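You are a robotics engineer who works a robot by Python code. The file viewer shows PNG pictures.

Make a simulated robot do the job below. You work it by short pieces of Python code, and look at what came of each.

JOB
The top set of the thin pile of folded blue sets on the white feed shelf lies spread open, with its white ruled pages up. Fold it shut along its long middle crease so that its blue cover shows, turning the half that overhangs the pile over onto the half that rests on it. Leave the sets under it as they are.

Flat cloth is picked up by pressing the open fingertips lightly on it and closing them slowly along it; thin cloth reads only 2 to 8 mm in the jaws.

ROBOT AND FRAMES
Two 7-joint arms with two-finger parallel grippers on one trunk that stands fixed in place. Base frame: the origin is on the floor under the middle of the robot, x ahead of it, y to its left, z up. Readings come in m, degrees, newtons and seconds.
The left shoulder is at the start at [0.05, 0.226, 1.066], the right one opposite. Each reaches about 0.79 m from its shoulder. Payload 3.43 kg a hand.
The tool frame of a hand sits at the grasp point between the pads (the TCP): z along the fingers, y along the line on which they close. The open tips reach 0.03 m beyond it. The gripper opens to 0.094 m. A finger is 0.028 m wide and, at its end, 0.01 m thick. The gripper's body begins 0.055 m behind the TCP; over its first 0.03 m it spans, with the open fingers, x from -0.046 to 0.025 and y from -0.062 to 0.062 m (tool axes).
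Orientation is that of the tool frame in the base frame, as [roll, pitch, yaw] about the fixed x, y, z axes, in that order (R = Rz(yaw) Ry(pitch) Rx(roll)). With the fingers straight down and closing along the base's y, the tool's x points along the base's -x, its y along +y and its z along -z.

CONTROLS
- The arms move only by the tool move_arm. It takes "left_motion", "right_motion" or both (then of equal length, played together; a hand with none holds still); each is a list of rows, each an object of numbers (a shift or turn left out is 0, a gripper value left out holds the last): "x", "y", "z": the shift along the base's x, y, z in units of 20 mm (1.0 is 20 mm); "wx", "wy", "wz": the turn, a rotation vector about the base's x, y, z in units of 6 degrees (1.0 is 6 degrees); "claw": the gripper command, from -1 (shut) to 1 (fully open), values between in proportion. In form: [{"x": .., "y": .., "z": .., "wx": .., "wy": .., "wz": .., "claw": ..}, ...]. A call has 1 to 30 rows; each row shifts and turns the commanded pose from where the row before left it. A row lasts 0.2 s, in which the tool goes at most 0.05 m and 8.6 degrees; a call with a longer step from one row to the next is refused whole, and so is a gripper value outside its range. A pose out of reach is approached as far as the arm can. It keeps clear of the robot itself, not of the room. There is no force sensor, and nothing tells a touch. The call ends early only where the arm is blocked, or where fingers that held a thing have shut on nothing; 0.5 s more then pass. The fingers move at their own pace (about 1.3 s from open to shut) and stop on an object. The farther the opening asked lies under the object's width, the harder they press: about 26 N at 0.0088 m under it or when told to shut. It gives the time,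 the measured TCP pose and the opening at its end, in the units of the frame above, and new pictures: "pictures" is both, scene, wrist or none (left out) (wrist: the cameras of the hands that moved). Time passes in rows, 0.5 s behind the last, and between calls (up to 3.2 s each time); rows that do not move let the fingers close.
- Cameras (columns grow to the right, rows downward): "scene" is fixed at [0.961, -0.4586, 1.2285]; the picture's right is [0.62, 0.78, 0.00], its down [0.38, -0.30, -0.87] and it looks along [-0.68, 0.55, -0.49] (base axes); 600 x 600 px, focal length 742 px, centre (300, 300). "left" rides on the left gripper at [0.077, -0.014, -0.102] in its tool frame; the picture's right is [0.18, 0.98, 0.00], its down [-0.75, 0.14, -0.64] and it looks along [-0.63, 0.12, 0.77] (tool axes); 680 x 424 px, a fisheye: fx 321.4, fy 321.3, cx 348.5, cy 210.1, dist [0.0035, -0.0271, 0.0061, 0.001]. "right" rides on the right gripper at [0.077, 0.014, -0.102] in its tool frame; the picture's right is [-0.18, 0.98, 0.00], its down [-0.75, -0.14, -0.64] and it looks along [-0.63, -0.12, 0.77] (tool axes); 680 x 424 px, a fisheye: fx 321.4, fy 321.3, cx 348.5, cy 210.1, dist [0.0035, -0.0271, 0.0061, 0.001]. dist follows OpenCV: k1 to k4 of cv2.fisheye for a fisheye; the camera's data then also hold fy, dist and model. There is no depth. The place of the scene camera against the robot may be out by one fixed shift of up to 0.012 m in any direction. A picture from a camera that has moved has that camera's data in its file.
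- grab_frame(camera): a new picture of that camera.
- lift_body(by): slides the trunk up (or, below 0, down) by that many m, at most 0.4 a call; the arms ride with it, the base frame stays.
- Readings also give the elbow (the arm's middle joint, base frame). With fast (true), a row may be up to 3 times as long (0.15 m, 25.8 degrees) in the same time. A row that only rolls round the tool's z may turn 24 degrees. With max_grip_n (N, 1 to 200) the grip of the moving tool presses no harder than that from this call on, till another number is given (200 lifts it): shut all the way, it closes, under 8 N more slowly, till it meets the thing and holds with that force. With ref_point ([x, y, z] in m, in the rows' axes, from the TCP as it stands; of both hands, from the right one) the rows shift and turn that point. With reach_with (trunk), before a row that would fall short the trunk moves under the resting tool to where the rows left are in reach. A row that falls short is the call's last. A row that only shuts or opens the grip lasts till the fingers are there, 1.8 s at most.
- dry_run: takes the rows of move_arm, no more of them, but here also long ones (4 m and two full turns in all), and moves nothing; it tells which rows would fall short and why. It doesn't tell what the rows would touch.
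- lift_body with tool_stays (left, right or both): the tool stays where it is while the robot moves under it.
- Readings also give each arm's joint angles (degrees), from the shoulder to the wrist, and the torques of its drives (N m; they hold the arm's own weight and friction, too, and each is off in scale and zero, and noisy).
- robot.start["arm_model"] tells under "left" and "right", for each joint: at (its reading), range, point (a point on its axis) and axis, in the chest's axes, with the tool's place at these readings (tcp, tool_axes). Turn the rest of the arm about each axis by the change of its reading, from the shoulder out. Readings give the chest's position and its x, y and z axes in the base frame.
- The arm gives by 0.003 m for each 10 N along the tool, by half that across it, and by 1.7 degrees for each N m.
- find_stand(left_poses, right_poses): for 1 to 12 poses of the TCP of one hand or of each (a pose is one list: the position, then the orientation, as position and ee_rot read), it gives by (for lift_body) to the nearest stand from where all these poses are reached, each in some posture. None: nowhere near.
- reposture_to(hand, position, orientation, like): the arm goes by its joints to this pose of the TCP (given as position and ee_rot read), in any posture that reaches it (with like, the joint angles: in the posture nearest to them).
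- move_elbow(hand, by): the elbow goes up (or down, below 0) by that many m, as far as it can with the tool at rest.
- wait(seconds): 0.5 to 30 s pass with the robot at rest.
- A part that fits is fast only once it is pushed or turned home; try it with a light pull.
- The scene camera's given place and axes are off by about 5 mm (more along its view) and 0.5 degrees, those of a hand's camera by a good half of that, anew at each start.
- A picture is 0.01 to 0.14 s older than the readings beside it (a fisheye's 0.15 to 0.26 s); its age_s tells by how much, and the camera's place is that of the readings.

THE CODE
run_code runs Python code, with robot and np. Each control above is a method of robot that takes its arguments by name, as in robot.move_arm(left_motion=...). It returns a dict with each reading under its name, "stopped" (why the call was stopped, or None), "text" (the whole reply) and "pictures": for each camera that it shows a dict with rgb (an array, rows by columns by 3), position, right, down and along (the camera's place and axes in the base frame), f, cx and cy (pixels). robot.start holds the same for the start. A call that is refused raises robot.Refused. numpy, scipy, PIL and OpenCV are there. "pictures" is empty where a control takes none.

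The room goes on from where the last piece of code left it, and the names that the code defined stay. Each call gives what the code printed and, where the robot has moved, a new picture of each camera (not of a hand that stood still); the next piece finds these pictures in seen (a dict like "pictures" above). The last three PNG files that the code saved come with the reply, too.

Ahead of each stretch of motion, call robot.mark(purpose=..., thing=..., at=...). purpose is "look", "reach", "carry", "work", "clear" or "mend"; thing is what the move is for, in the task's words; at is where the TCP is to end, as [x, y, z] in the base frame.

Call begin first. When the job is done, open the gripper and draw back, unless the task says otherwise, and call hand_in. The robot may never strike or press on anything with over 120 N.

Request:
begin()

```text
The code runs in /workdir/runs/start0.
time: 0.0
left_position: [0.469, 0.1778, 1.0323]
left_ee_rot: [-180.0, 0.1, 179.9]
left_gripper_width: 0.0942
left_joint angles: [104.5, 37.9, -81.4, 90.4, -77.9, 107.2, -124.8]
left_joint torques: [13.23, 0.54, 4.05, 0.48, 0.08, -0.07, 0.05]
left_elbow: [0.2926, 0.3961, 1.1301]
right_position: [0.4973, -0.3048, 1.0018]
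right_ee_rot: [180.0, 0.0, -179.9]
right_gripper_width: 0.0941
right_joint angles: [88.4, 48.1, -63.4, 83.7, -94.1, 115.2, -145.5]
right_joint torques: [8.69, 0.9, 5.57, 1.3, -0.25, -0.06, -0.24]
right_elbow: [0.2673, -0.4373, 1.0662]
trunk travel left (down, up): [-0.093, 0.173]
chest position: [0.0006, -0.0002, 1.0664]
chest axes: [[1.0, 0.0, 0.0], [0.0, 1.0, 0.0], [0.0, 0.0, 1.0]]
at 0 s; pictures: scene, right, left
```

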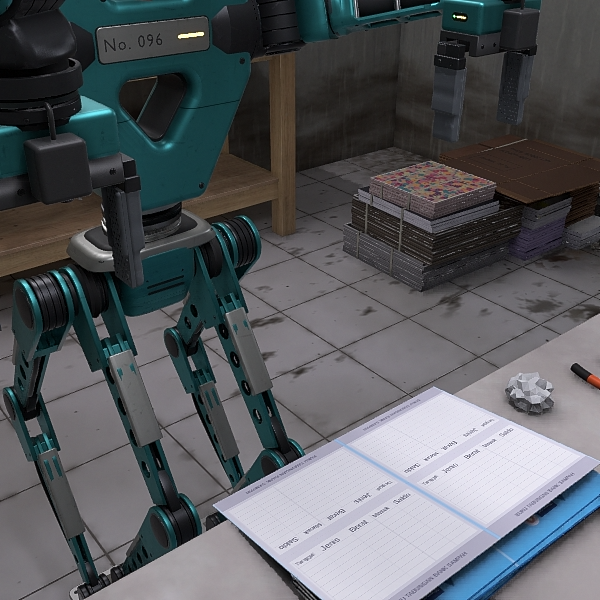

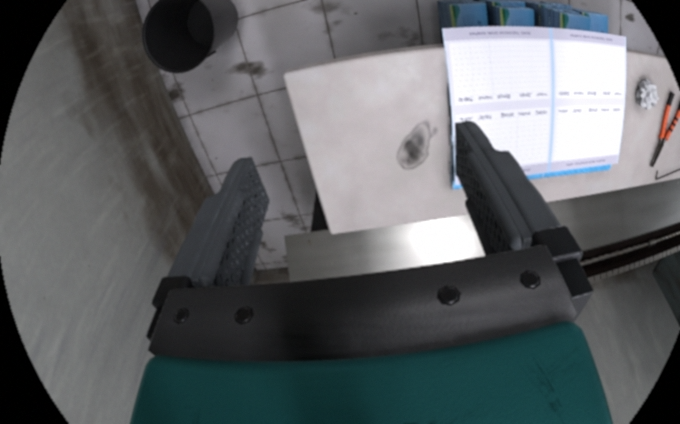

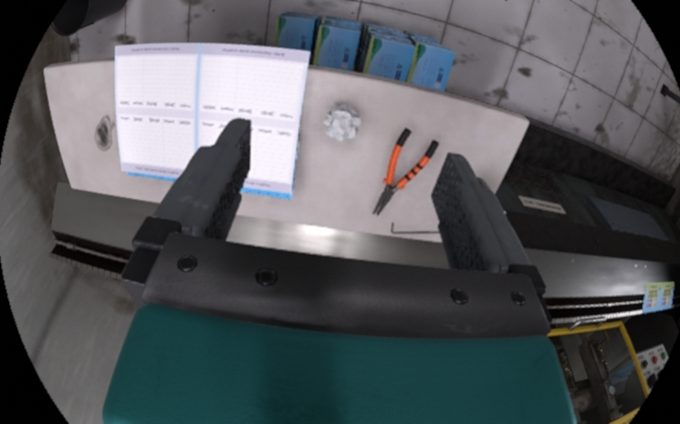

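```python
from PIL import Image
import cv2
S=robot.start
print(S.keys())
P=S['pictures']
for k,p in P.items():
    print(k,{a:(b if a!='rgb' else b.shape) for a,b in p.items()})
print(S['arm_model'])
def up(p,name,box=None,s=3):
    im=Image.fromarray(p['rgb'])
    if box: im=im.crop(box)
    im=im.resize((int(im.width*s),int(im.height*s)),Image.LANCZOS); im.save(name)
up(P['scene'],'s.png',(180,340,600,600),3)
up(P['left'],'l.png',(80,10,380,230),4)
up(P['right'],'r.png',(400,0,680,220),4)
```

```text
dict_keys(['stopped', 'text', 'time', 'left_position', 'left_ee_rot', 'left_gripper_width', 'left_joint angles', 'left_joint torques', 'left_elbow', 'right_position', 'right_ee_rot', 'right_gripper_width', 'right_joint angles', 'right_joint torques', 'right_elbow', 'trunk travel left (down, up)', 'chest position', 'chest axes', 'pictures', 'arm_model'])
scene {'position': array([ 0.961 , -0.4586,  1.2285]), 'right': array([0.625 , 0.7806, 0.    ]), 'down': array([ 0.3787, -0.3033, -0.8744]), 'along': array([-0.6826,  0.5466, -0.4852]), 'f': 741.7, 'cx': 300.0, 'cy': 300.0, 'age_s': 0.104, 'rgb': (600, 600, 3)}
right {'position': array([ 0.4212, -0.2929,  1.1042]), 'right': array([1.841e-01, 9.829e-01, 3.000e-04]), 'down': array([ 0.754 , -0.1414,  0.6415]), 'along': array([ 0.6306, -0.1179, -0.7672]), 'f': 321.4, 'cx': 348.5, 'cy': 210.1, 'fy': 321.3, 'dist': array([ 0.0035, -0.0271,  0.0061,  0.001 ]), 'model': 'fisheye', 'age_s': 0.219, 'rgb': (424, 680, 3)}
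left {'position': array([0.3922, 0.1633, 1.1336]), 'right': array([-0.1841,  0.9829, -0.001 ]), 'down': array([0.7538, 0.1418, 0.6416]), 'along': array([ 0.6308,  0.1174, -0.767 ]), 'f': 321.4, 'cx': 348.5, 'cy': 210.1, 'fy': 321.3, 'dist': array([ 0.0035, -0.0271,  0.0061,  0.001 ]), 'model': 'fisheye', 'age_s': 0.186, 'rgb': (424, 680, 3)}
{'left': {'at': [104.51, 37.88, -81.42, 90.35, -77.95, 107.16, -124.82], 'range': [[-66.0, 170.0], [-23.0, 147.0], [-147.0, 147.0], [2.0, 144.0], [-164.0, 164.0], [-115.0, 115.0], [-172.0, 172.0]], 'point': [[0.05, 0.1612, 0.0], [0.05, 0.2256, 0.0], [0.1196, 0.2816, 0.018], [0.2932, 0.3965, 0.066], [0.3598, 0.335, 0.0978], [0.4689, 0.1782, 0.1568], [0.4689, 0.1782, 0.1018]], 'axis': [[0.0, -1.0, 0.0], [-0.2505, 0.0, 0.9681], [-0.7641, -0.614, -0.1977], [0.3364, -0.1178, -0.9343], [-0.5457, 0.7842, -0.2953], [0.8208, 0.5712, 0.0001], [-0.0002, 0.0001, 1.0]], 'slides': [False, False, False, False, False, False, False], 'tcp': [0.469, 0.1781, -0.0332], 'tool_axes': [[-1.0, -0.0002, -0.0002], [-0.0002, 1.0, -0.0001], [0.0002, -0.0001, -1.0]]}, 'right': {'at': [88.43, 48.09, -63.37, 83.73, -94.14, 115.16, -145.54], 'range': [[-66.0, 170.0], [-23.0, 147.0], [-147.0, 147.0], [2.0, 144.0], [-164.0, 164.0], [-115.0, 115.0], [-172.0, 172.0]], 'point': [[0.05, -0.1612, 0.0], [0.05, -0.2256, 0.0], [0.1108, -0.2935, -0.0017], [0.2664, -0.4398, 0.003], [0.3484, -0.4077, 0.0418], [0.4976, -0.3053, 0.1268], [0.4976, -0.3053, 0.0718]], 'axis': [[0.0, -1.0, 0.0], [-0.0274, 0.0, -0.9996], [0.6677, -0.7442, -0.0183], [-0.309, -0.2994, 0.9027], [0.7462, 0.5121, 0.4253], [-0.5658, 0.8245, -0.0002], [0.0002, -0.0001, -1.0]], 'slides': [False, False, False, False, False, False, False], 'tcp': [0.4976, -0.3053, -0.0632], 'tool_axes': [[-1.0, 0.0001, -0.0002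], [0.0001, 1.0, -0.0001], [0.0002, -0.0001, -1.0]]}}
at 0 s; pictures: s.png, l.png, r.png
```

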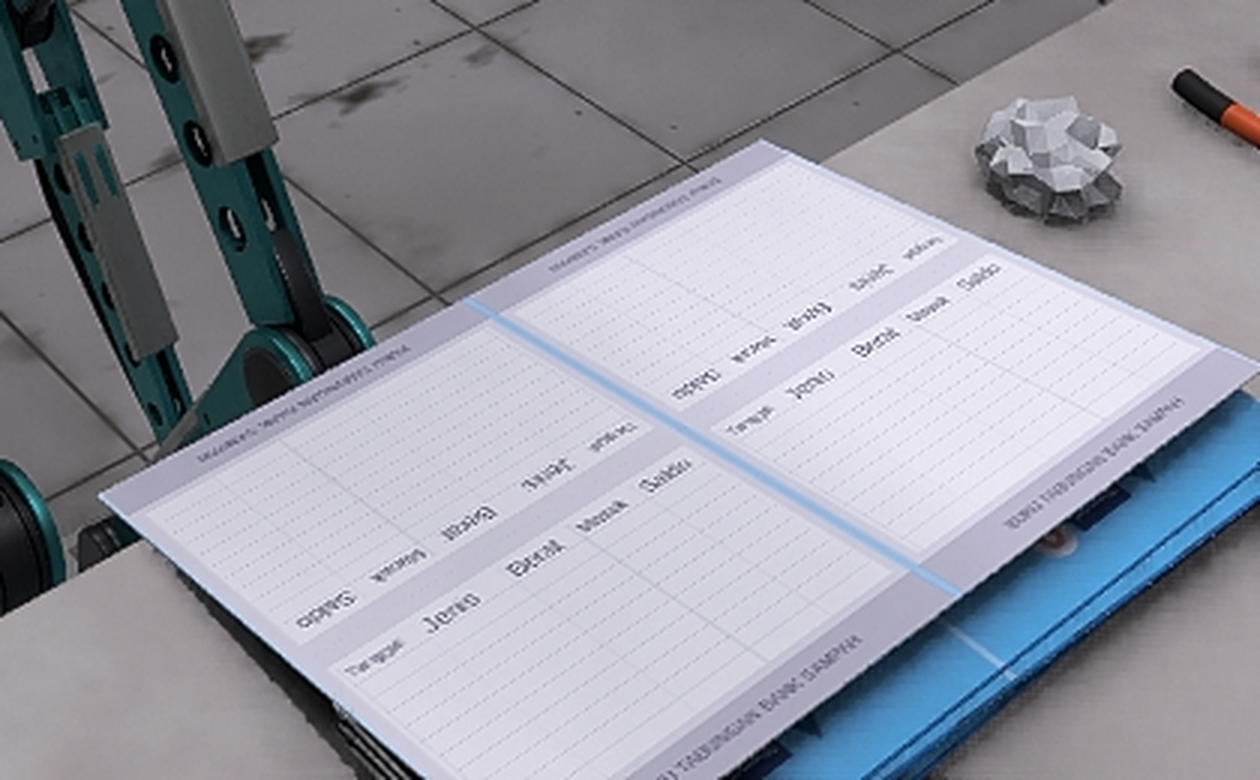

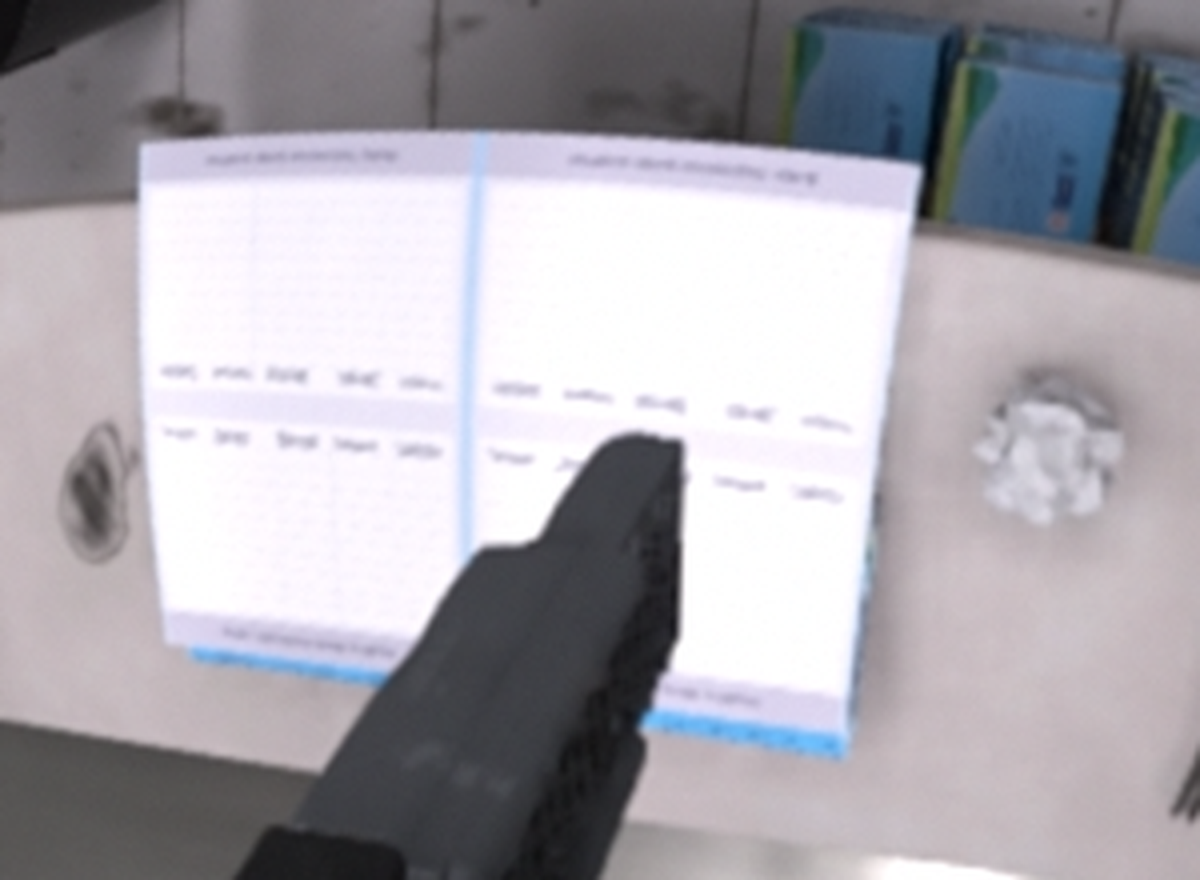

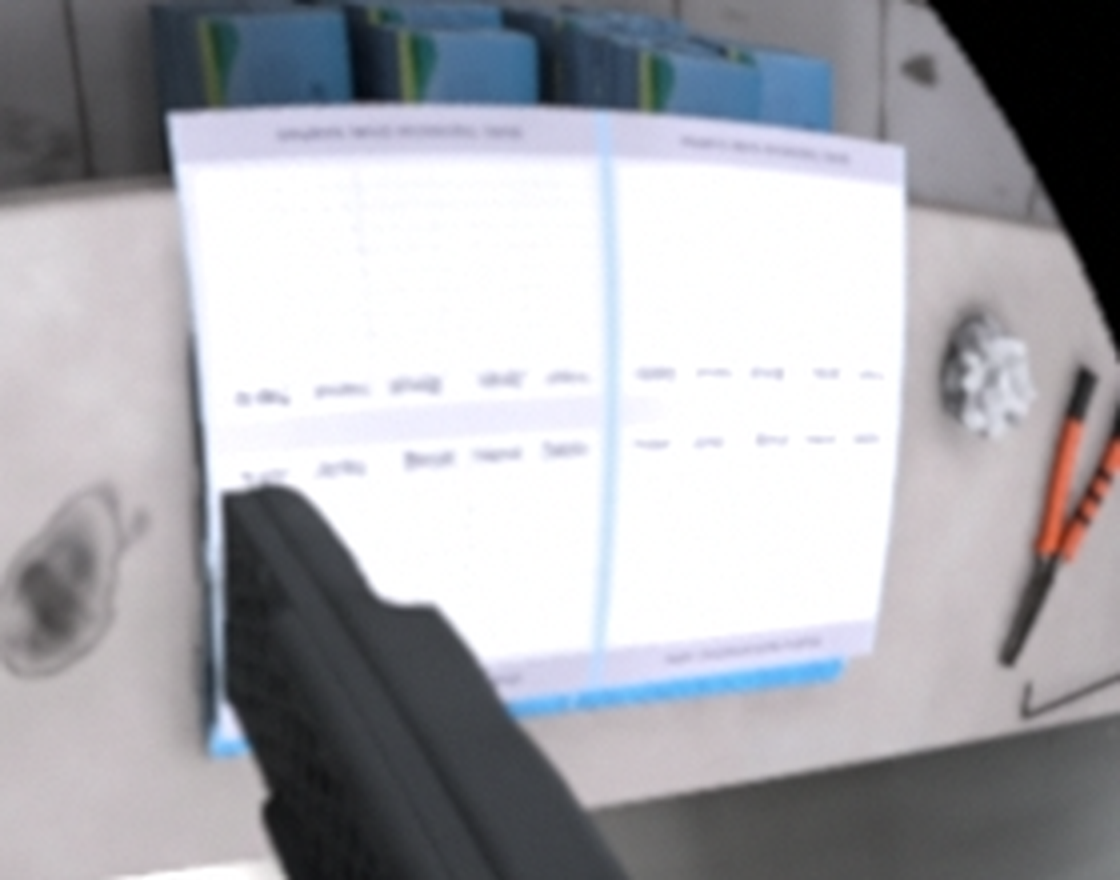

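```python
def ray(p,u,v):
    if p.get('model')=='fisheye':
        K=np.array([[p['f'],0,p['cx']],[0,p['fy'],p['cy']],[0,0,1.]])
        x,y=cv2.fisheye.undistortPoints(np.array([[[u,v]]],float),K,np.array(p['dist'],float))[0,0]
    else:
        x,y=(u-p['cx'])/p['f'],(v-p['cy'])/p['f']
    d=x*p['right']+y*p['down']+p['along']
    return np.array(p['position']),d/np.linalg.norm(d)
def proj(p,X):
    X=np.atleast_2d(X).astype(float)-p['position']
    c=np.stack([X@p['right'],X@p['down'],X@p['along']],1)
    if p.get('model')=='fisheye':
        r=np.hypot(c[:,0],c[:,1]); th=np.arctan2(r,c[:,2]); k=p['dist']
        td=th*(1+k[0]*th**2+k[1]*th**4+k[2]*th**6+k[3]*th**8)
        return np.stack([p['cx']+p['f']*td*c[:,0]/r,p['cy']+p['fy']*td*c[:,1]/r],1)
    return np.stack([p['cx']+p['f']*c[:,0]/c[:,2],p['cy']+p['f']*c[:,1]/c[:,2]],1)
def tri(obs):
    A=np.zeros((3,3));b=np.zeros(3);R=[]
    for p,u,v in obs:
        o,d=ray(p,u,v);M=np.eye(3)-np.outer(d,d);A+=M;b+=M@o;R.append((o,M))
    X=np.linalg.solve(A,b)
    return X,[round(float(np.linalg.norm(M@(X-o))),4) for o,M in R]
def onz(p,u,v,z):
    o,d=ray(p,u,v);return o+d*(z-o[2])/d[2]
np.set_printoptions(precision=4,suppress=True)
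s=lambda a,b:(P['scene'],180+a/3-.5,340+b/3-.5)
l=lambda a,b:(P['left'],80+a/4-.5,10+b/4-.5)
r=lambda a,b:(P['right'],400+a/4-.5,b/4-.5)
pts={'near-y':[s(98,496),l(140,143),r(167,113)],
'near+y':[s(762,139),l(921,165),r(905,147)],
'far+y':[s(1265,365),l(848,735),r(873,653)],
'bluenear':[s(470,298),l(482,133),r(605,112)],
'bluefar':[s(957,594),r(597,682)],
'center':[s(692,433),l(467,415),r(614,410)],
'ball':[s(1048,160),l(1050,450),r(990,375)],
'plier':[s(1185,80),(P['left'],408,130),r(1086,372)],
'pile far +y':[l(846,760),r(842,677)],
'hexkey':[(P['left'],393,232),r(1027,715)],
'shelfcorner':[(P['left'],44,68),(P['right'],285,73)],
'stain':[l(92,495),r(52,590)],
}
for k,o in pts.items(): print(k,*tri(o))
```

```text
near-y [ 0.4873 -0.189   0.7   ] [0.0006, 0.0009, 0.0004]
near+y [0.4865 0.1292 0.702 ] [0.0018, 0.0007, 0.0022]
far+y [0.7052 0.1305 0.7328] [0.0024, 0.0008, 0.0029]
bluenear [ 0.4876 -0.0285  0.7011] [0.0009, 0.0006, 0.0012]
bluefar [ 0.7043 -0.0279  0.7308] [0.0019, 0.0019]
center [ 0.5956 -0.028   0.7147] [0.0019, 0.0024, 0.0018]
ball [0.5782 0.1894 0.7172] [0.0025, 0.001, 0.003]
plier [0.5754 0.2864 0.7099] [0.0009, 0.0011, 0.0012]
pile far +y [0.7262 0.1293 0.7221] [0.0003, 0.0003]
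hexkey [0.775  0.317  0.7139] [0.0011, 0.0011]
shelfcorner [ 0.5145 -0.3932  0.6984] [0.0004, 0.0004]
stain [ 0.652  -0.2429  0.7018] [0.0008, 0.0008]
at 0 s; pictures: none, as the robot has not moved
```

```python
def avg(cam,n=6):
    fs=[robot.grab_frame(camera=cam)['pictures'][cam] for i in range(n)]
    p=dict(fs[-1]);p['rgb']=np.mean([f['rgb'].astype(float) for f in fs],0).round().astype(np.uint8);return p
A0={c:avg(c) for c in ['scene','left','right']}
def gam(p,g=0.6):
    q=dict(p);q['rgb']=(255*(p['rgb']/255.)**g).astype(np.uint8);return q
up(gam(A0['scene']),'s1.png',(190,480,350,600),7)
up(gam(A0['scene'],.8),'s2.png',(420,440,600,600),6)
up(A0['scene'],'s3.png',(400,360,600,490),6)
print(robot.grab_frame(camera='scene')['text'])
```

```text
taken
at 0 s; pictures: s1.png, s2.png, s3.png
```

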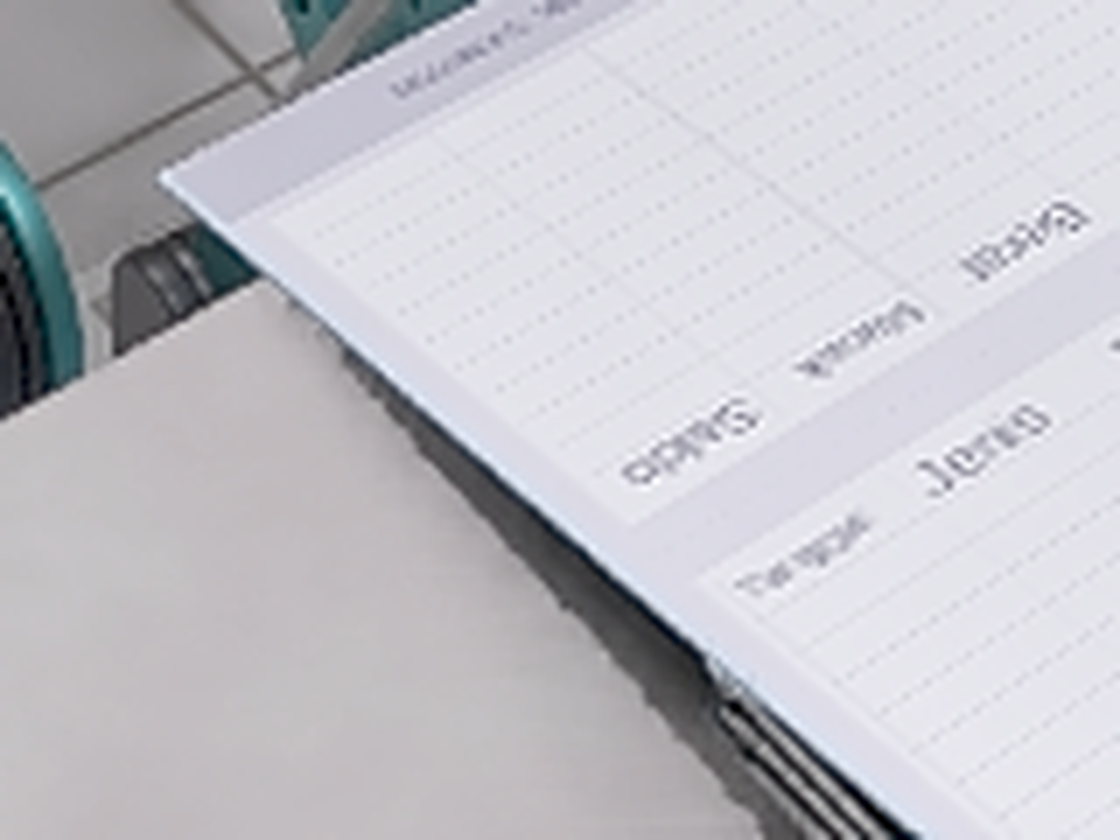

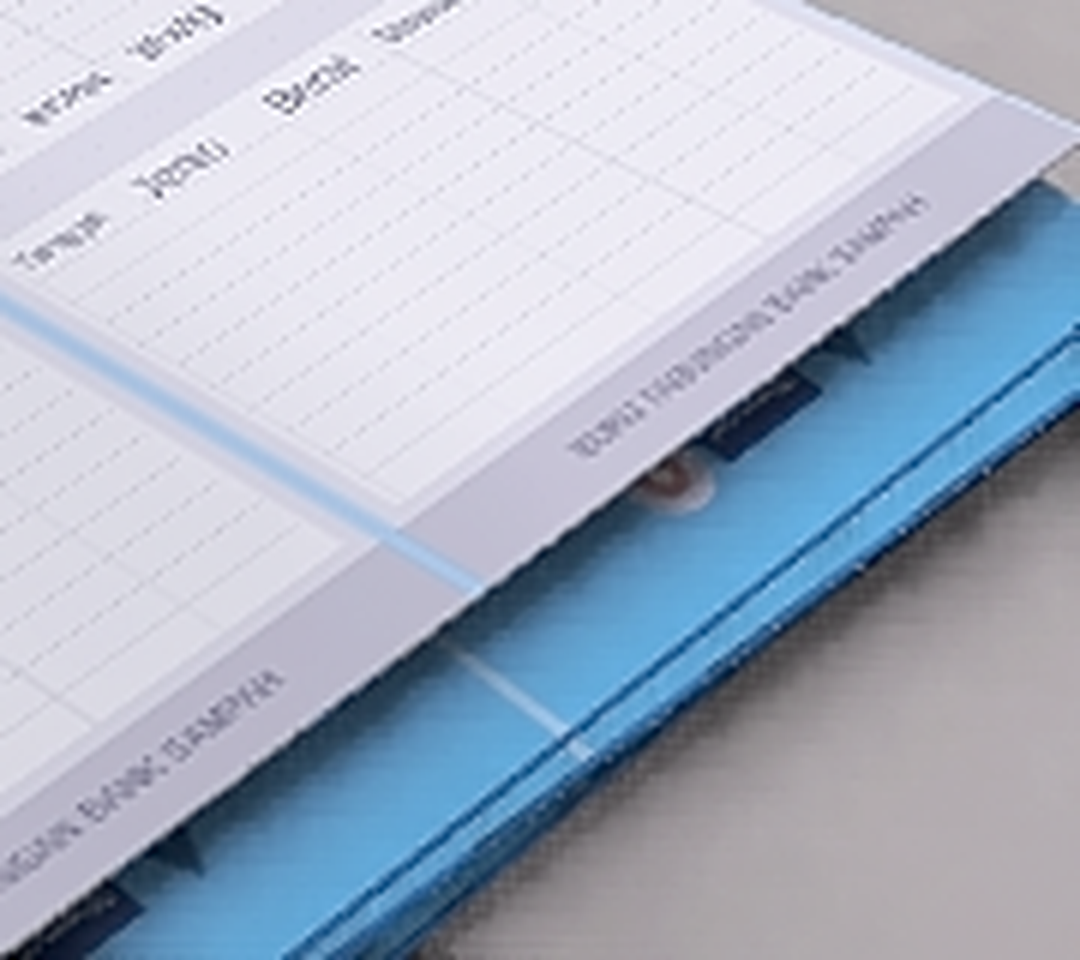

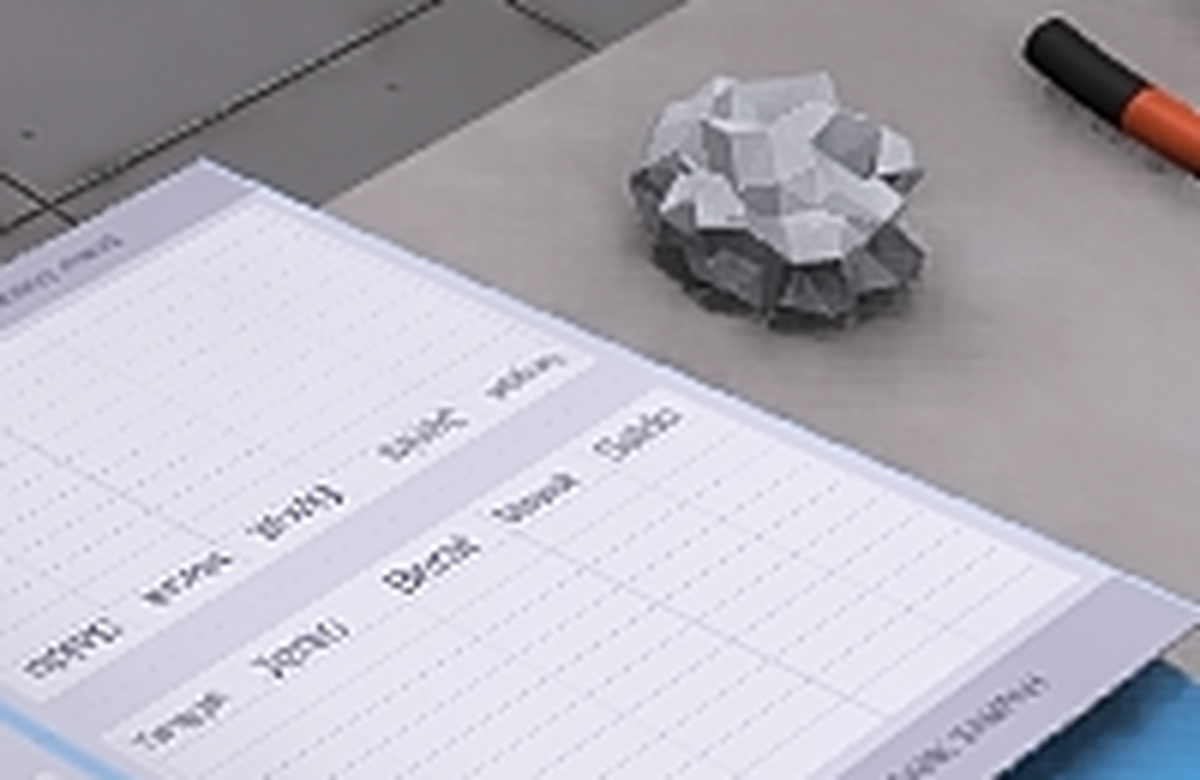

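```python
from scipy.spatial.transform import Rotation as Rot
from PIL import ImageDraw
sc=A0['scene']
for z in (0.698,0.70,0.702):
    print(z,'shelf edge scene',onz(sc,190+0/7-.5,480+424/7-.5,z),onz(sc,190+265/7-.5,480+280/7-.5,z),onz(sc,400+325/6-.5,360+205/6-.5,z),onz(sc,400+690/6-.5,360-.5,z))
    print('   left',onz(*l(0,212),z),onz(*l(135,202),z),onz(*l(920,232),z),onz(*l(1199,280),z))
    print('   right',onz(*r(0,208),z),onz(*r(172,187),z),onz(*r(912,205),z))
print('pile near corner',[onz(sc,190+708/7-.5,480+660/7-.5,z) for z in (0.712,0.716,0.72)])
print('pile far mid',[onz(sc,420+595/6-.5,440+760/6-.5,z) for z in (0.712,0.716,0.72)])
print('pile far l',[onz(*l(846,760),z) for z in (0.712,0.716,0.72)])
print('pile far r',[onz(*r(212,757),z) for z in (0.712,0.716,0.72)])
def over(p,name,box,sx,lines,g=0.6):
    im=Image.fromarray(gam(p,g)['rgb']).crop(box);im=im.resize((im.width*sx,im.height*sx),Image.LANCZOS);d=ImageDraw.Draw(im)
    for L in lines:
        uv=(proj(p,L)+.5-box[:2])*sx
        d.line([tuple(a) for a in uv],fill=(255,0,0),width=1)
    im.save(name)
def fingerlines(pos,rot,w=0.094):
    R=Rot.from_euler('xyz',rot,degrees=True).as_matrix();out=[]
    for sg in (-1,1):
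        L=np.array([[-.014,sg*w/2,-.03],[-.014,sg*w/2,.03],[.014,sg*w/2,.03],[.014,sg*w/2,-.03]])
        out.append(L@R.T+pos)
    return out
over(sc,'a.png',(410,0,560,160),6,fingerlines(S['left_position'],S['left_ee_rot']))
over(sc,'b.png',(0,80,180,310),4,fingerlines(S['right_position'],S['right_ee_rot']))
over(A0['right'],'c.png',(130,90,610,330),3,fingerlines(S['right_position'],S['right_ee_rot']))
```

```text
0.698 shelf edge scene [ 0.51   -0.2292  0.698 ] [ 0.5105 -0.1874  0.698 ] [0.511  0.1382 0.698 ] [0.5106 0.256  0.698 ]
   left [ 0.5132 -0.28    0.698 ] [ 0.5137 -0.1948  0.698 ] [0.5116 0.1313 0.698 ] [0.5117 0.2284 0.698 ]
   right [ 0.5132 -0.2453  0.698 ] [ 0.5121 -0.1892  0.698 ] [0.5111 0.1436 0.698 ]
0.7 shelf edge scene [ 0.5117 -0.2301  0.7   ] [ 0.5122 -0.1884  0.7   ] [0.5127 0.1359 0.7   ] [0.5123 0.2533 0.7   ]
   left [ 0.5127 -0.278   0.7   ] [ 0.5132 -0.1932  0.7   ] [0.5111 0.1314 0.7   ] [0.5111 0.2281 0.7   ]
   right [ 0.5128 -0.2455  0.7   ] [ 0.5117 -0.1897  0.7   ] [0.5107 0.1414 0.7   ]
0.702 shelf edge scene [ 0.5134 -0.231   0.702 ] [ 0.5139 -0.1894  0.702 ] [0.5144 0.1337 0.702 ] [0.514  0.2506 0.702 ]
   left [ 0.5121 -0.2759  0.702 ] [ 0.5126 -0.1915  0.702 ] [0.5105 0.1316 0.702 ] [0.5106 0.2278 0.702 ]
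   right [ 0.5123 -0.2458  0.702 ] [ 0.5112 -0.1902  0.702 ] [0.5102 0.1393 0.702 ]
pile near corner [array([ 0.609, -0.187,  0.712]), array([ 0.6117, -0.1892,  0.716 ]), array([ 0.6144, -0.1913,  0.72  ])]
pile far mid [array([ 0.7267, -0.0268,  0.712 ]), array([ 0.7285, -0.0302,  0.716 ]), array([ 0.7303, -0.0335,  0.72  ])]
pile far l [array([0.734 , 0.1285, 0.712 ]), array([0.7307, 0.1288, 0.716 ]), array([0.7275, 0.1291, 0.72  ])]
pile far r [array([ 0.7308, -0.1856,  0.712 ]), array([ 0.7276, -0.1867,  0.716 ]), array([ 0.7245, -0.1878,  0.72  ])]
at 0 s; pictures: a.png, b.png, c.png
```

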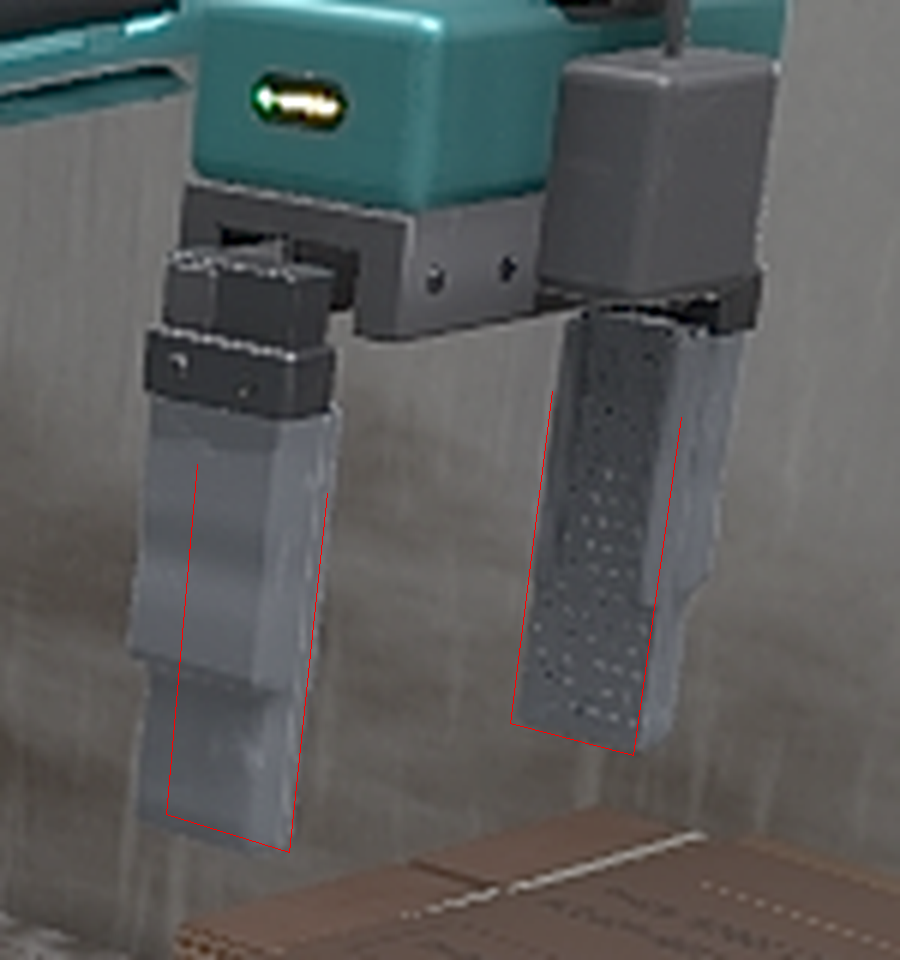

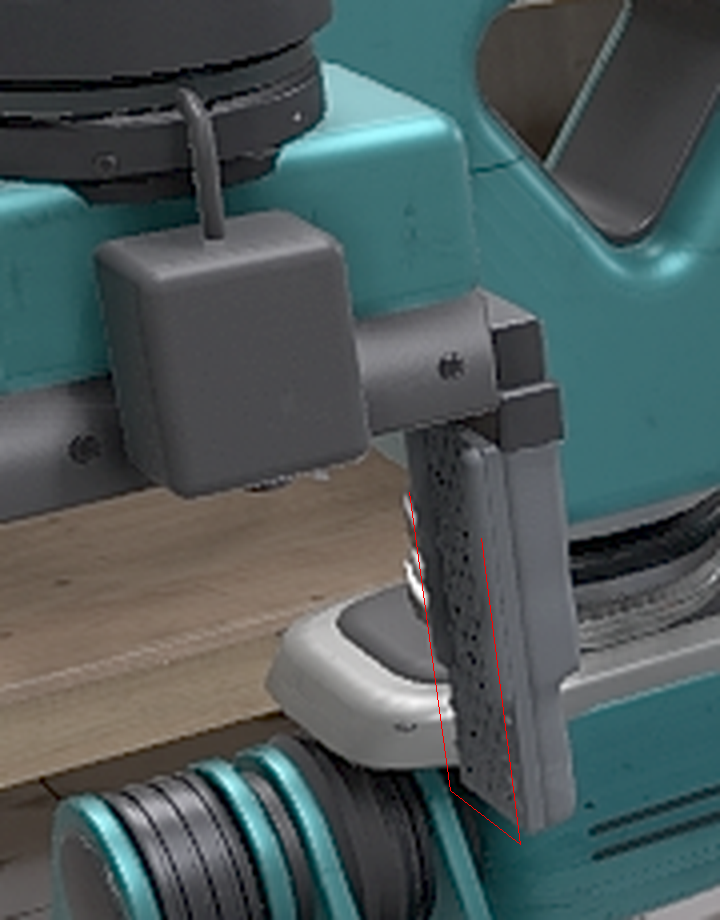

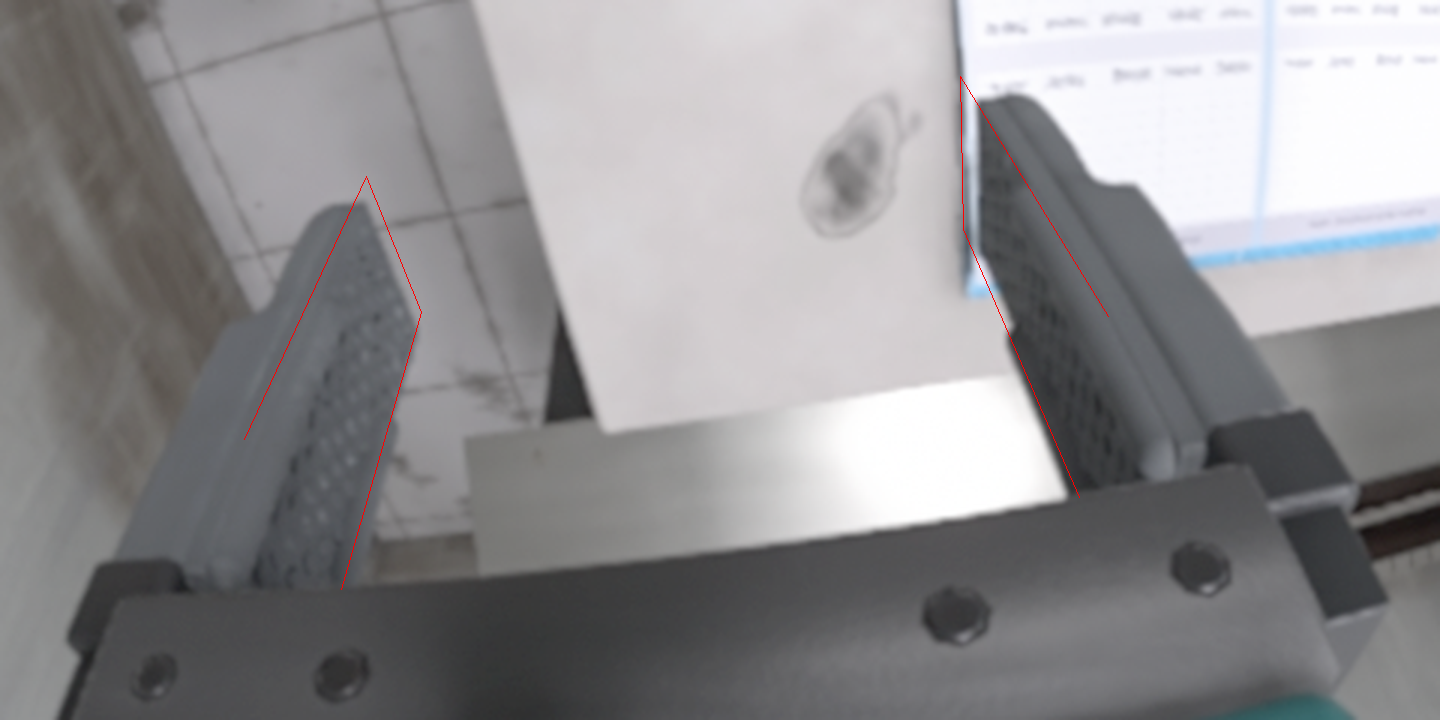

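```python
print('floor stacks',tri([l(968,62),r(400,32)]),tri([l(1122,85),r(537,36)]))
Y0=-0.029
Cc=np.array([-0.014,0,0.03]);Bc=np.array([0.014,0,0.03])
def Rp(phi):
    f=np.radians(phi);z=np.array([np.cos(f),0,-np.sin(f)]);y=np.array([0,1.,0]);return np.stack([np.cross(y,z),y,z],1)
def poseC(C,phi): R=Rp(phi);return np.array(C)-R@Cc,R
def rows(cur,poses):
    out=[];p,R=cur
    for q,Q in poses:
        d=(q-p)/0.02;w=Rot.from_matrix(Q@R.T).as_rotvec(degrees=True)/6
        out.append(dict(x=float(d[0]),y=float(d[1]),z=float(d[2]),wx=float(w[0]),wy=float(w[1]),wz=float(w[2])));p,R=q,Q
    return out
def meas(res,h='right'): return np.array(res[h+'_position']),Rot.from_euler('xyz',res[h+'_ee_rot'],degrees=True).as_matrix()
cur=meas(S)
C0=cur[0]+cur[1]@Cc
def bez(Pp,t):
    Pp=[np.array(a,float) for a in Pp]
    while len(Pp)>1: Pp=[a*(1-t)+b*t for a,b in zip(Pp[:-1],Pp[1:])]
    return Pp[0]
ss=lambda t:t*t*(3-2*t)
PH0=18
N=18
app=[poseC(bez([C0,[0.49,-0.16,0.88],[0.445,Y0,0.73],[0.474,Y0,0.685]],ss(i/N)),90+(PH0-90)*ss(i/N)) for i in range(1,N+1)]
ra=rows(cur,app)
print(max(np.linalg.norm([a['x'],a['y'],a['z']]) for a in ra)*.02,max(abs(a['wy']) for a in ra)*6)
print(np.array([p+R@Cc for p,R in app])[-8:])
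H=np.array([0.596,Y0,0.718])
def arc(th,phi,r=0.092,t=0.002,H=H):
    a=np.radians(th);u=np.array([-np.cos(a),0,np.sin(a)]);n=np.array([-np.sin(a),0,-np.cos(a)]);R=Rp(phi)
    if th<=90+phi: return H+r*u+t*n-R@Cc,R
    return H+(r-0.028)*u+t*n-R@Bc,R
test=app+[poseC([0.504,Y0,0.686],PH0)]+[arc(th,ph) for th,ph in [(0,18),(30,20),(60,27),(90,35),(120,43),(150,50),(178,55)]]
print(robot.dry_run(right_motion=rows(cur,test))['text'])
```

```text
floor stacks (array([0.5107, 0.1106, 0.226 ]), [0.0011, 0.0011]) (array([0.5071, 0.2152, 0.2425]), [0.0007, 0.0007])
0.042200825232564666 5.975308641975307
[[ 0.4661 -0.0689  0.7598]
 [ 0.4647 -0.0534  0.7383]
 [ 0.4648 -0.0422  0.7206]
 [ 0.4664 -0.035   0.7067]
 [ 0.4687 -0.0311  0.6967]
 [ 0.4713 -0.0295  0.69  ]
 [ 0.4732 -0.029   0.6862]
 [ 0.474  -0.029   0.685 ]]
right hand would fall short: row 15, 16, 17, 18, 19, 20 (row 15: joint 3, 5 at its end (1 is at the shoulder); short by 0.008 m and 2.0 degrees; another posture of the arm reaches the last pose; with reach_with the robot looks for a place from which the rows are in reach)
at 0 s; pictures: scene
```

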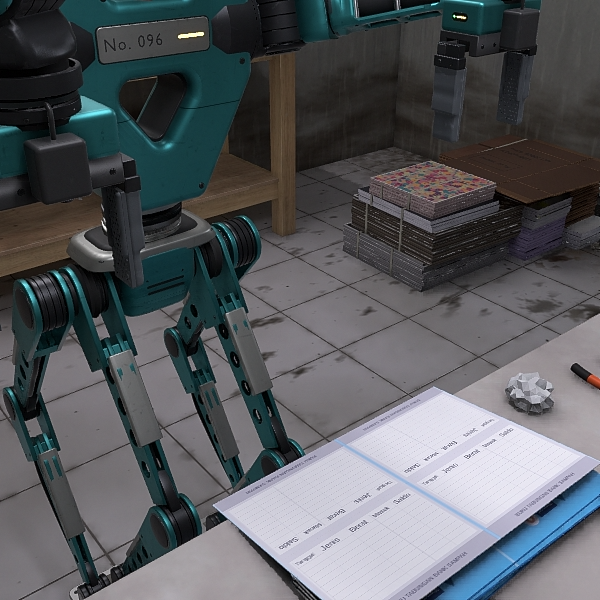

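```python
def plan(ph0,y,hand='right',N=18):
    cur=meas(S,hand);C0=cur[0]+cur[1]@Cc
    Hh=np.array([0.596,y,0.718])
    zz=0.691-0.017*np.tan(np.radians(ph0))
    app=[poseC(bez([C0,[0.49,(C0[1]+y)/2,0.88],[0.445,y,0.73],[0.474,y,zz]],ss(i/N)),90+(ph0-90)*ss(i/N)) for i in range(1,N+1)]
    test=app+[poseC([0.504,y,zz],ph0)]+[arc(th,ph0+(55-ph0)*th/178,H=Hh) for th in (0,30,60,90,120,150,178)]
    return cur,app,test
for hand in ('right','left'):
  for ph0 in (18,25,32,40):
    for y in ((-0.029,-0.06) if hand=='right' else (-0.029,0.0)):
        c,a,t=plan(ph0,y,hand)
        print(hand,ph0,y,robot.dry_run(**{hand+'_motion':rows(c,t)})['text'][:230])
from scipy.optimize import least_squares
def fk(q,hand='right',chest=np.array([0.0006,-0.0002,1.0664])):
    m=S['arm_model'][hand];T=np.eye(4);pts=[]
    for i in range(7):
        R=Rot.from_rotvec(np.array(m['axis'][i])*np.radians(q[i]-m['at'][i])).as_matrix();p=np.array(m['point'][i])
        pts.append(T[:3,:3]@p+T[:3,3]+chest)
        M=np.eye(4);M[:3,:3]=R;M[:3,3]=p-R@p;T=T@M
    return T[:3,:3]@m['tcp']+T[:3,3]+chest,T[:3,:3]@np.array(m['tool_axes']).T,pts
def ik(pose,q0,hand='right',w=1e-5):
    rg=np.array(S['arm_model'][hand]['range'])
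    def f(q):
        p,R,_=fk(q,hand);return np.r_[p-pose[0],0.2*Rot.from_matrix(R@pose[1].T).as_rotvec(),w*(q-q0)]
    o=least_squares(f,np.clip(q0,rg[:,0]+.1,rg[:,1]-.1),bounds=(rg[:,0],rg[:,1]));return o.x,np.linalg.norm(o.fun[:6])
c,a,t=plan(25,-0.029);q=np.array(S['right_joint angles'])
for ps in t:
    q,e=ik(ps,q);print(q.round(0),round(e,4),fk(q)[2][3])
```

```text
right 18 -0.029 right hand would fall short: row 15, 16, 17, 18, 19, 20 (row 15: joint 3, 5 at its end (1 is at the shoulder); short by 0.008 m and 2.0 degrees; another posture of the arm reaches the last pose; with reach_with the robot looks for
right 18 -0.06 right hand would fall short: row 14, 15, 16, 17, 18, 19, 20, 21 (row 14: joint 3, 5 at its end (1 is at the shoulder); short by 0.017 m and 4.0 degrees; another posture of the arm reaches the last pose; with reach_with the robot l
right 25 -0.029 right hand would fall short: row 17, 18, 19 (row 17: joint 3, 5 at its end (1 is at the shoulder); short by 0.006 m and 2.0 degrees; another posture of the arm reaches the last pose; with reach_with the robot looks for a place fro
right 25 -0.06 right hand would fall short: row 15, 16, 17, 18, 19, 20 (row 15: joint 3, 5 at its end (1 is at the shoulder); short by 0.007 m and 2.0 degrees; another posture of the arm reaches the last pose; with reach_with the robot looks for
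right 32 -0.029 every row is in reach
right 32 -0.06 right hand would fall short: row 18 (row 18: joint 3, 5 at its end (1 is at the shoulder); short by 0.004 m and 1.0 degrees; another posture of the arm reaches the last pose; with reach_with the robot looks for a place from which 
right 40 -0.029 every row is in reach
right 40 -0.06 every row is in reach
left 18 -0.029 left hand would fall short: row 19 (row 19: joint 3, 5 at its end (1 is at the shoulder); short by 0.01 m and 1.0 degrees; another posture of the arm reaches the last pose; with reach_with the robot looks for a place from which th
left 18 0.0 left hand would fall short: row 16, 17, 18, 19 (row 16: joint 3, 5 at its end (1 is at the shoulder); short by 0.004 m and 1.0 degrees; another posture of the arm reaches the last pose; with reach_with the robot looks for a place 
left 25 -0.029 every row is in reach
left 25 0.0 every row is in reach
left 32 -0.029 every row is in reach
left 32 0.0 every row is in reach
left 40 -0.029 every row is in reach
left 40 0.0 every row is in reach
[  88.   48.  -63.   85.  -94.  114. -144.] 0.0 [ 0.2658 -0.4412  1.067 ]
[  86.   49.  -63.   89.  -95.  112. -142.] 0.0 [ 0.2641 -0.4429  1.0623]
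[  85.   49.  -63.   94.  -96.  109. -138.] 0.0 [ 0.2619 -0.4448  1.0552]
[  82.   50.  -64.  100.  -98.  105. -133.] 0.0 [ 0.2602 -0.4458  1.0461]
[  79.   49.  -65.  106. -102.  101. -128.] 0.0 [ 0.2599 -0.4447  1.0349]
[  76.   48.  -66.  112. -109.   97. -121.] 0.0 [ 0.262  -0.4402  1.0213]
[  72.   46.  -69.  117. -118.   94. -114.] 0.0 [ 0.2665 -0.4315  1.0048]
[  68.   43.  -74.  121. -129.   91. -108.] 0.0 [ 0.2722 -0.4182  0.985 ]
[  64.   39.  -78.  122. -141.   90. -101.] 0.0 [ 0.277  -0.4011  0.9628]
[  61.   35.  -84.  122. -154.   90.  -96.] 0.0 [ 0.2793 -0.3823  0.9401]
[  60.   31.  -92.  119. -164.   88.  -89.] 0.0 [ 0.2852 -0.3639  0.93  ]
[  76.   22. -116.  116. -164.   84.  -67.] 0.0 [ 0.328  -0.3238  0.9879]
[  83.   11. -130.  111. -164.   83.  -51.] 0.0 [ 0.3476 -0.2707  1.0164]
[  85.    3. -139.  107. -164.   84.  -41.] 0.0 [ 0.352  -0.2286  1.0228]
[  84.   -3. -144.  103. -164.   85.  -34.] 0.0 [ 0.3505 -0.2002  1.0204]
[  83.   -6. -147.  101. -164.   86.  -31.] 0.0007 [ 0.3478 -0.1839  1.0149]
[  82.   -7. -147.   99. -164.   87.  -31.] 0.0045 [ 0.346  -0.1805  1.0078]
[  82.   -7. -147.   98. -164.   87.  -31.] 0.0059 [ 0.3453 -0.1794  1.0054]
[  82.   -6. -147.   93. -164.   82.  -33.] 0.0057 [ 0.3468 -0.1831  1.0103]
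[  88.   -4. -146.  100. -164.   83.  -33.] 0.0 [ 0.3517 -0.1911  1.0367]
[  97.   -0. -141.  106. -157.   77.  -38.] 0.0 [ 0.3539 -0.2112  1.0893]
[ 104.    3. -137.  104. -148.   66.  -47.] 0.0 [ 0.3489 -0.2296  1.1274]
[ 107.    4. -135.   95. -137.   55.  -60.] 0.0 [ 0.3461 -0.2357  1.1391]
[ 103.    3. -135.   80. -125.   46.  -75.] 0.0 [ 0.35   -0.2285  1.122 ]
[  96.    1. -132.   64. -112.   41.  -93.] 0.0 [ 0.3544 -0.2163  1.0854]
[  89.   -1. -129.   52. -103.   41. -108.] 0.0 [ 0.3539 -0.2043  1.0504]
at 0 s; pictures: scene
```

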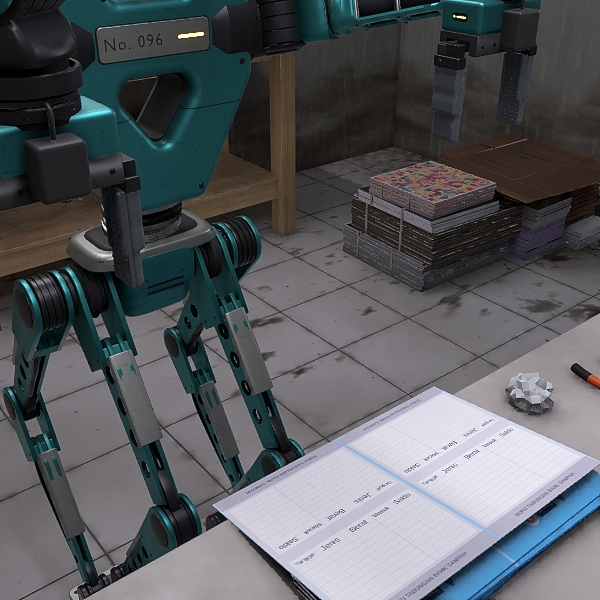

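```python
PH0=28
cur,app,test=plan(PH0,Y0,'left')
d=robot.dry_run(left_motion=rows(cur,test))['text'];print(d)
assert d.startswith('every')
robot.mark(purpose='reach',thing='the overhanging half of the top set',at=[float(v) for v in test[len(app)][0]])
res=robot.move_arm(left_motion=rows(cur,app));cur=app[-1]
print(res['text']);p,R=meas(res,'left');print(p+R@Cc,cur[0]-p)
```

```text
every row is in reach
time: 4.1
left_position: [0.4412, -0.028, 0.685]
left_ee_rot: [-179.4, 62.0, -179.3]
left_gripper_width: 0.0942
left_joint angles: [76.6, -8.4, -137.9, 91.0, -164.1, 85.8, -41.1]
left_joint torques: [11.06, -0.71, 2.4, 1.62, -0.61, 0.75, 0.08]
left_elbow: [0.3387, 0.1695, 0.9838]
right_position: [0.4973, -0.3049, 1.0018]
right_ee_rot: [180.0, 0.0, -179.9]
right_gripper_width: 0.0941
right_joint angles: [88.4, 48.1, -63.4, 83.7, -94.1, 115.1, -145.5]
right_joint torques: [9.16, 0.58, 5.49, 1.47, -0.29, -0.05, -0.26]
right_elbow: [0.2673, -0.4373, 1.0662]
left joints allow a turn about the tool's z of: [140.0, -210.0]
trunk travel left (down, up): [-0.093, 0.173]
chest position: [0.0006, -0.0002, 1.0666]
chest axes: [[1.0, 0.0, 0.0], [0.0, 1.0, 0.0], [0.0, 0.0, 1.0]]
[ 0.4743 -0.0279  0.6833] [-0.0003 -0.001  -0.0013]
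at 4 s; pictures: scene, left
```

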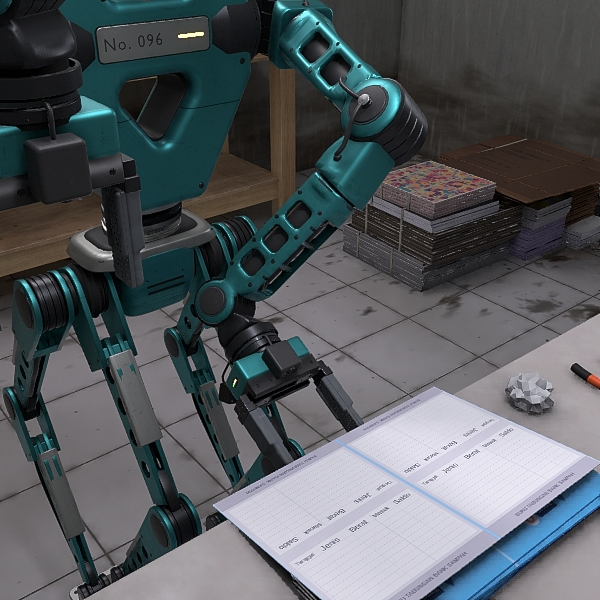

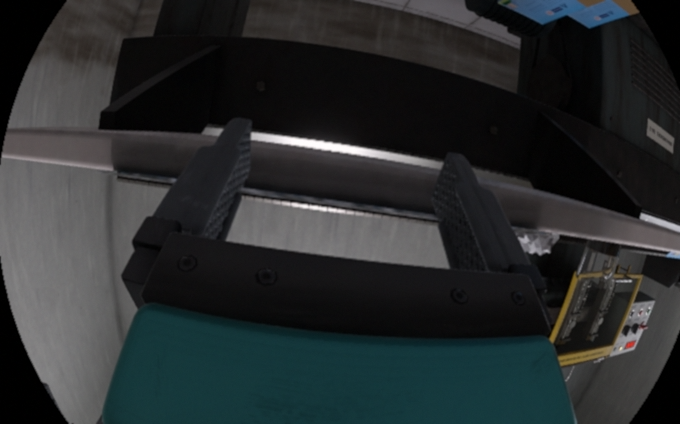

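```python
pl=avg('left',4)
ln=lambda x,z,y0=-0.189,y1=0.129:np.array([[x,y,z] for y in np.linspace(y0,y1,30)])
over(pl,'a.png',(60,110,360,240),4,[ln(0.487,0.699),ln(0.512,0.70,-0.39,0.3)],0.5)
over(pl,'b.png',(340,140,640,280),4,[ln(0.487,0.699),ln(0.512,0.70,-0.39,0.3)],0.5)
```

```text
at 4 s; pictures: a.png, b.png
```

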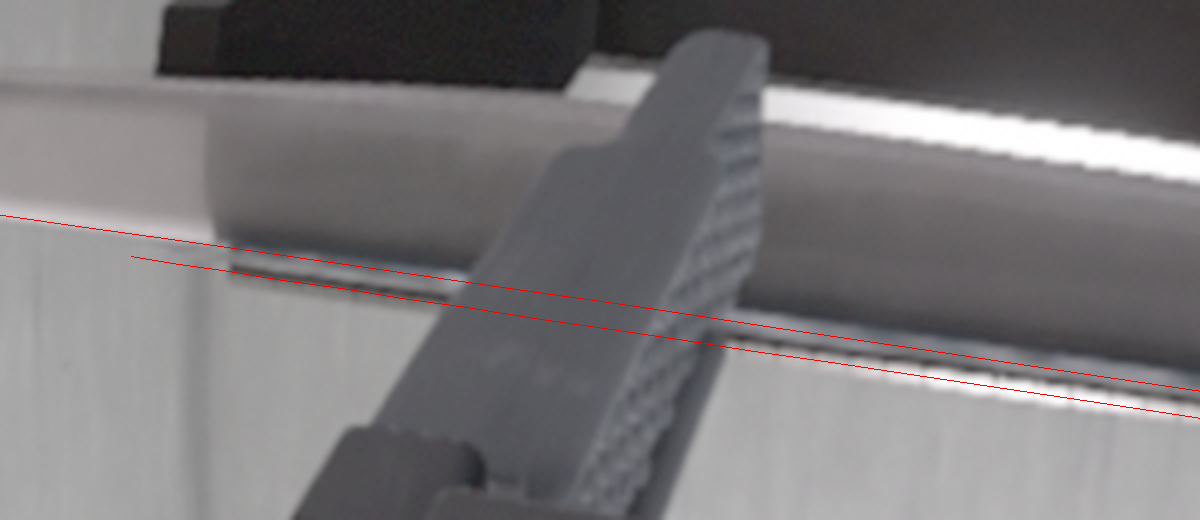

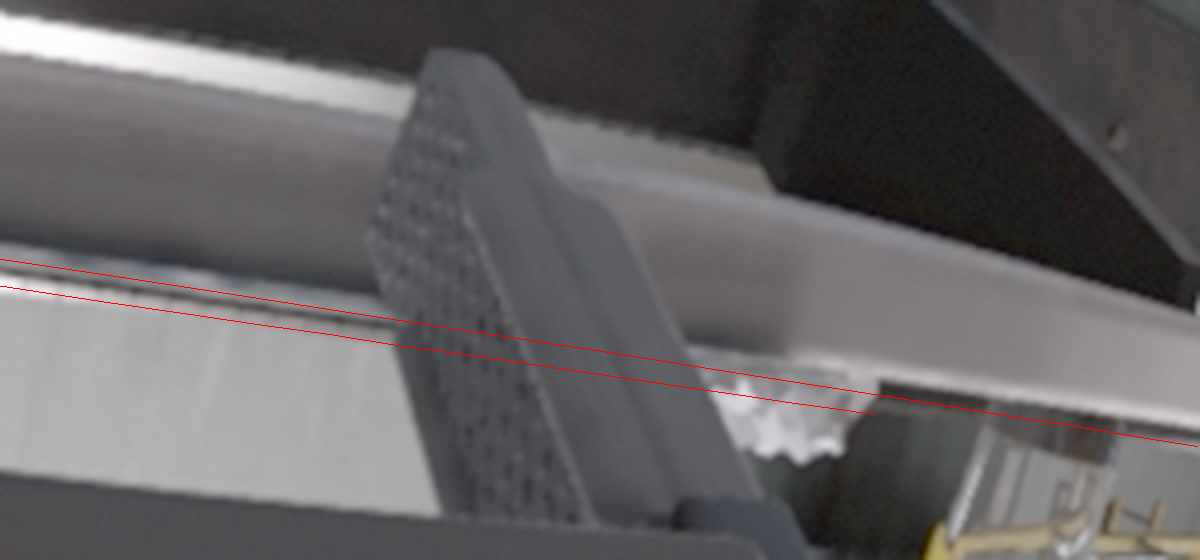

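```python
phi=lambda th:PH0+(55-PH0)*max(th,0)/178
seq=[poseC([x,Y0,z],PH0) for x,z in [(0.481,0.682),(0.492,0.682),(0.501,0.683),(0.504,0.688),(0.504,0.696),(0.504,0.705)]]+[arc(th,phi(th)) for th in (0,7,14,22,30,38,46,53,58)]
d=robot.dry_run(left_motion=rows(cur,seq))['text'];print(d)
assert d.startswith('every')
robot.mark(purpose='work',thing='the overhanging half of the top set',at=[float(v) for v in seq[-1][0]])
res=robot.move_arm(left_motion=rows(cur,seq));cur=seq[-1]
print(res['text']);p,R=meas(res,'left');print(p+R@Cc,cur[0]-p)
pr=avg('right',3);up(pr,'r.png',(400,0,680,220),4)
sc=avg('scene',3);up(sc,'s.png',(180,300,600,600),3)
```

```text
every row is in reach
time: 7.6
left_position: [0.5136, -0.028, 0.8025]
left_ee_rot: [-179.7, 53.3, -179.8]
left_gripper_width: 0.0942
left_joint angles: [96.0, 0.6, -125.3, 96.4, -144.8, 71.7, -58.5]
left_joint torques: [13.2, 1.39, 3.48, 0.25, -0.68, 0.42, 0.06]
left_elbow: [0.3511, 0.2111, 1.0849]
right_position: [0.4973, -0.3048, 1.0018]
right_ee_rot: [180.0, 0.0, -179.9]
right_gripper_width: 0.0941
right_joint angles: [88.4, 48.1, -63.4, 83.7, -94.1, 115.1, -145.5]
right_joint torques: [8.98, 0.97, 5.46, 1.36, -0.3, 0.02, -0.21]
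right_elbow: [0.2673, -0.4373, 1.0662]
left joints allow a turn about the tool's z of: [130.0, -250.0]
trunk travel left (down, up): [-0.093, 0.173]
chest position: [0.0006, -0.0002, 1.0666]
chest axes: [[1.0, 0.0, 0.0], [0.0, 1.0, 0.0], [0.0, 0.0, 1.0]]
[ 0.546  -0.028   0.7958] [-0.0005 -0.001  -0.0008]
at 8 s; pictures: scene, left, r.png, s.png
```

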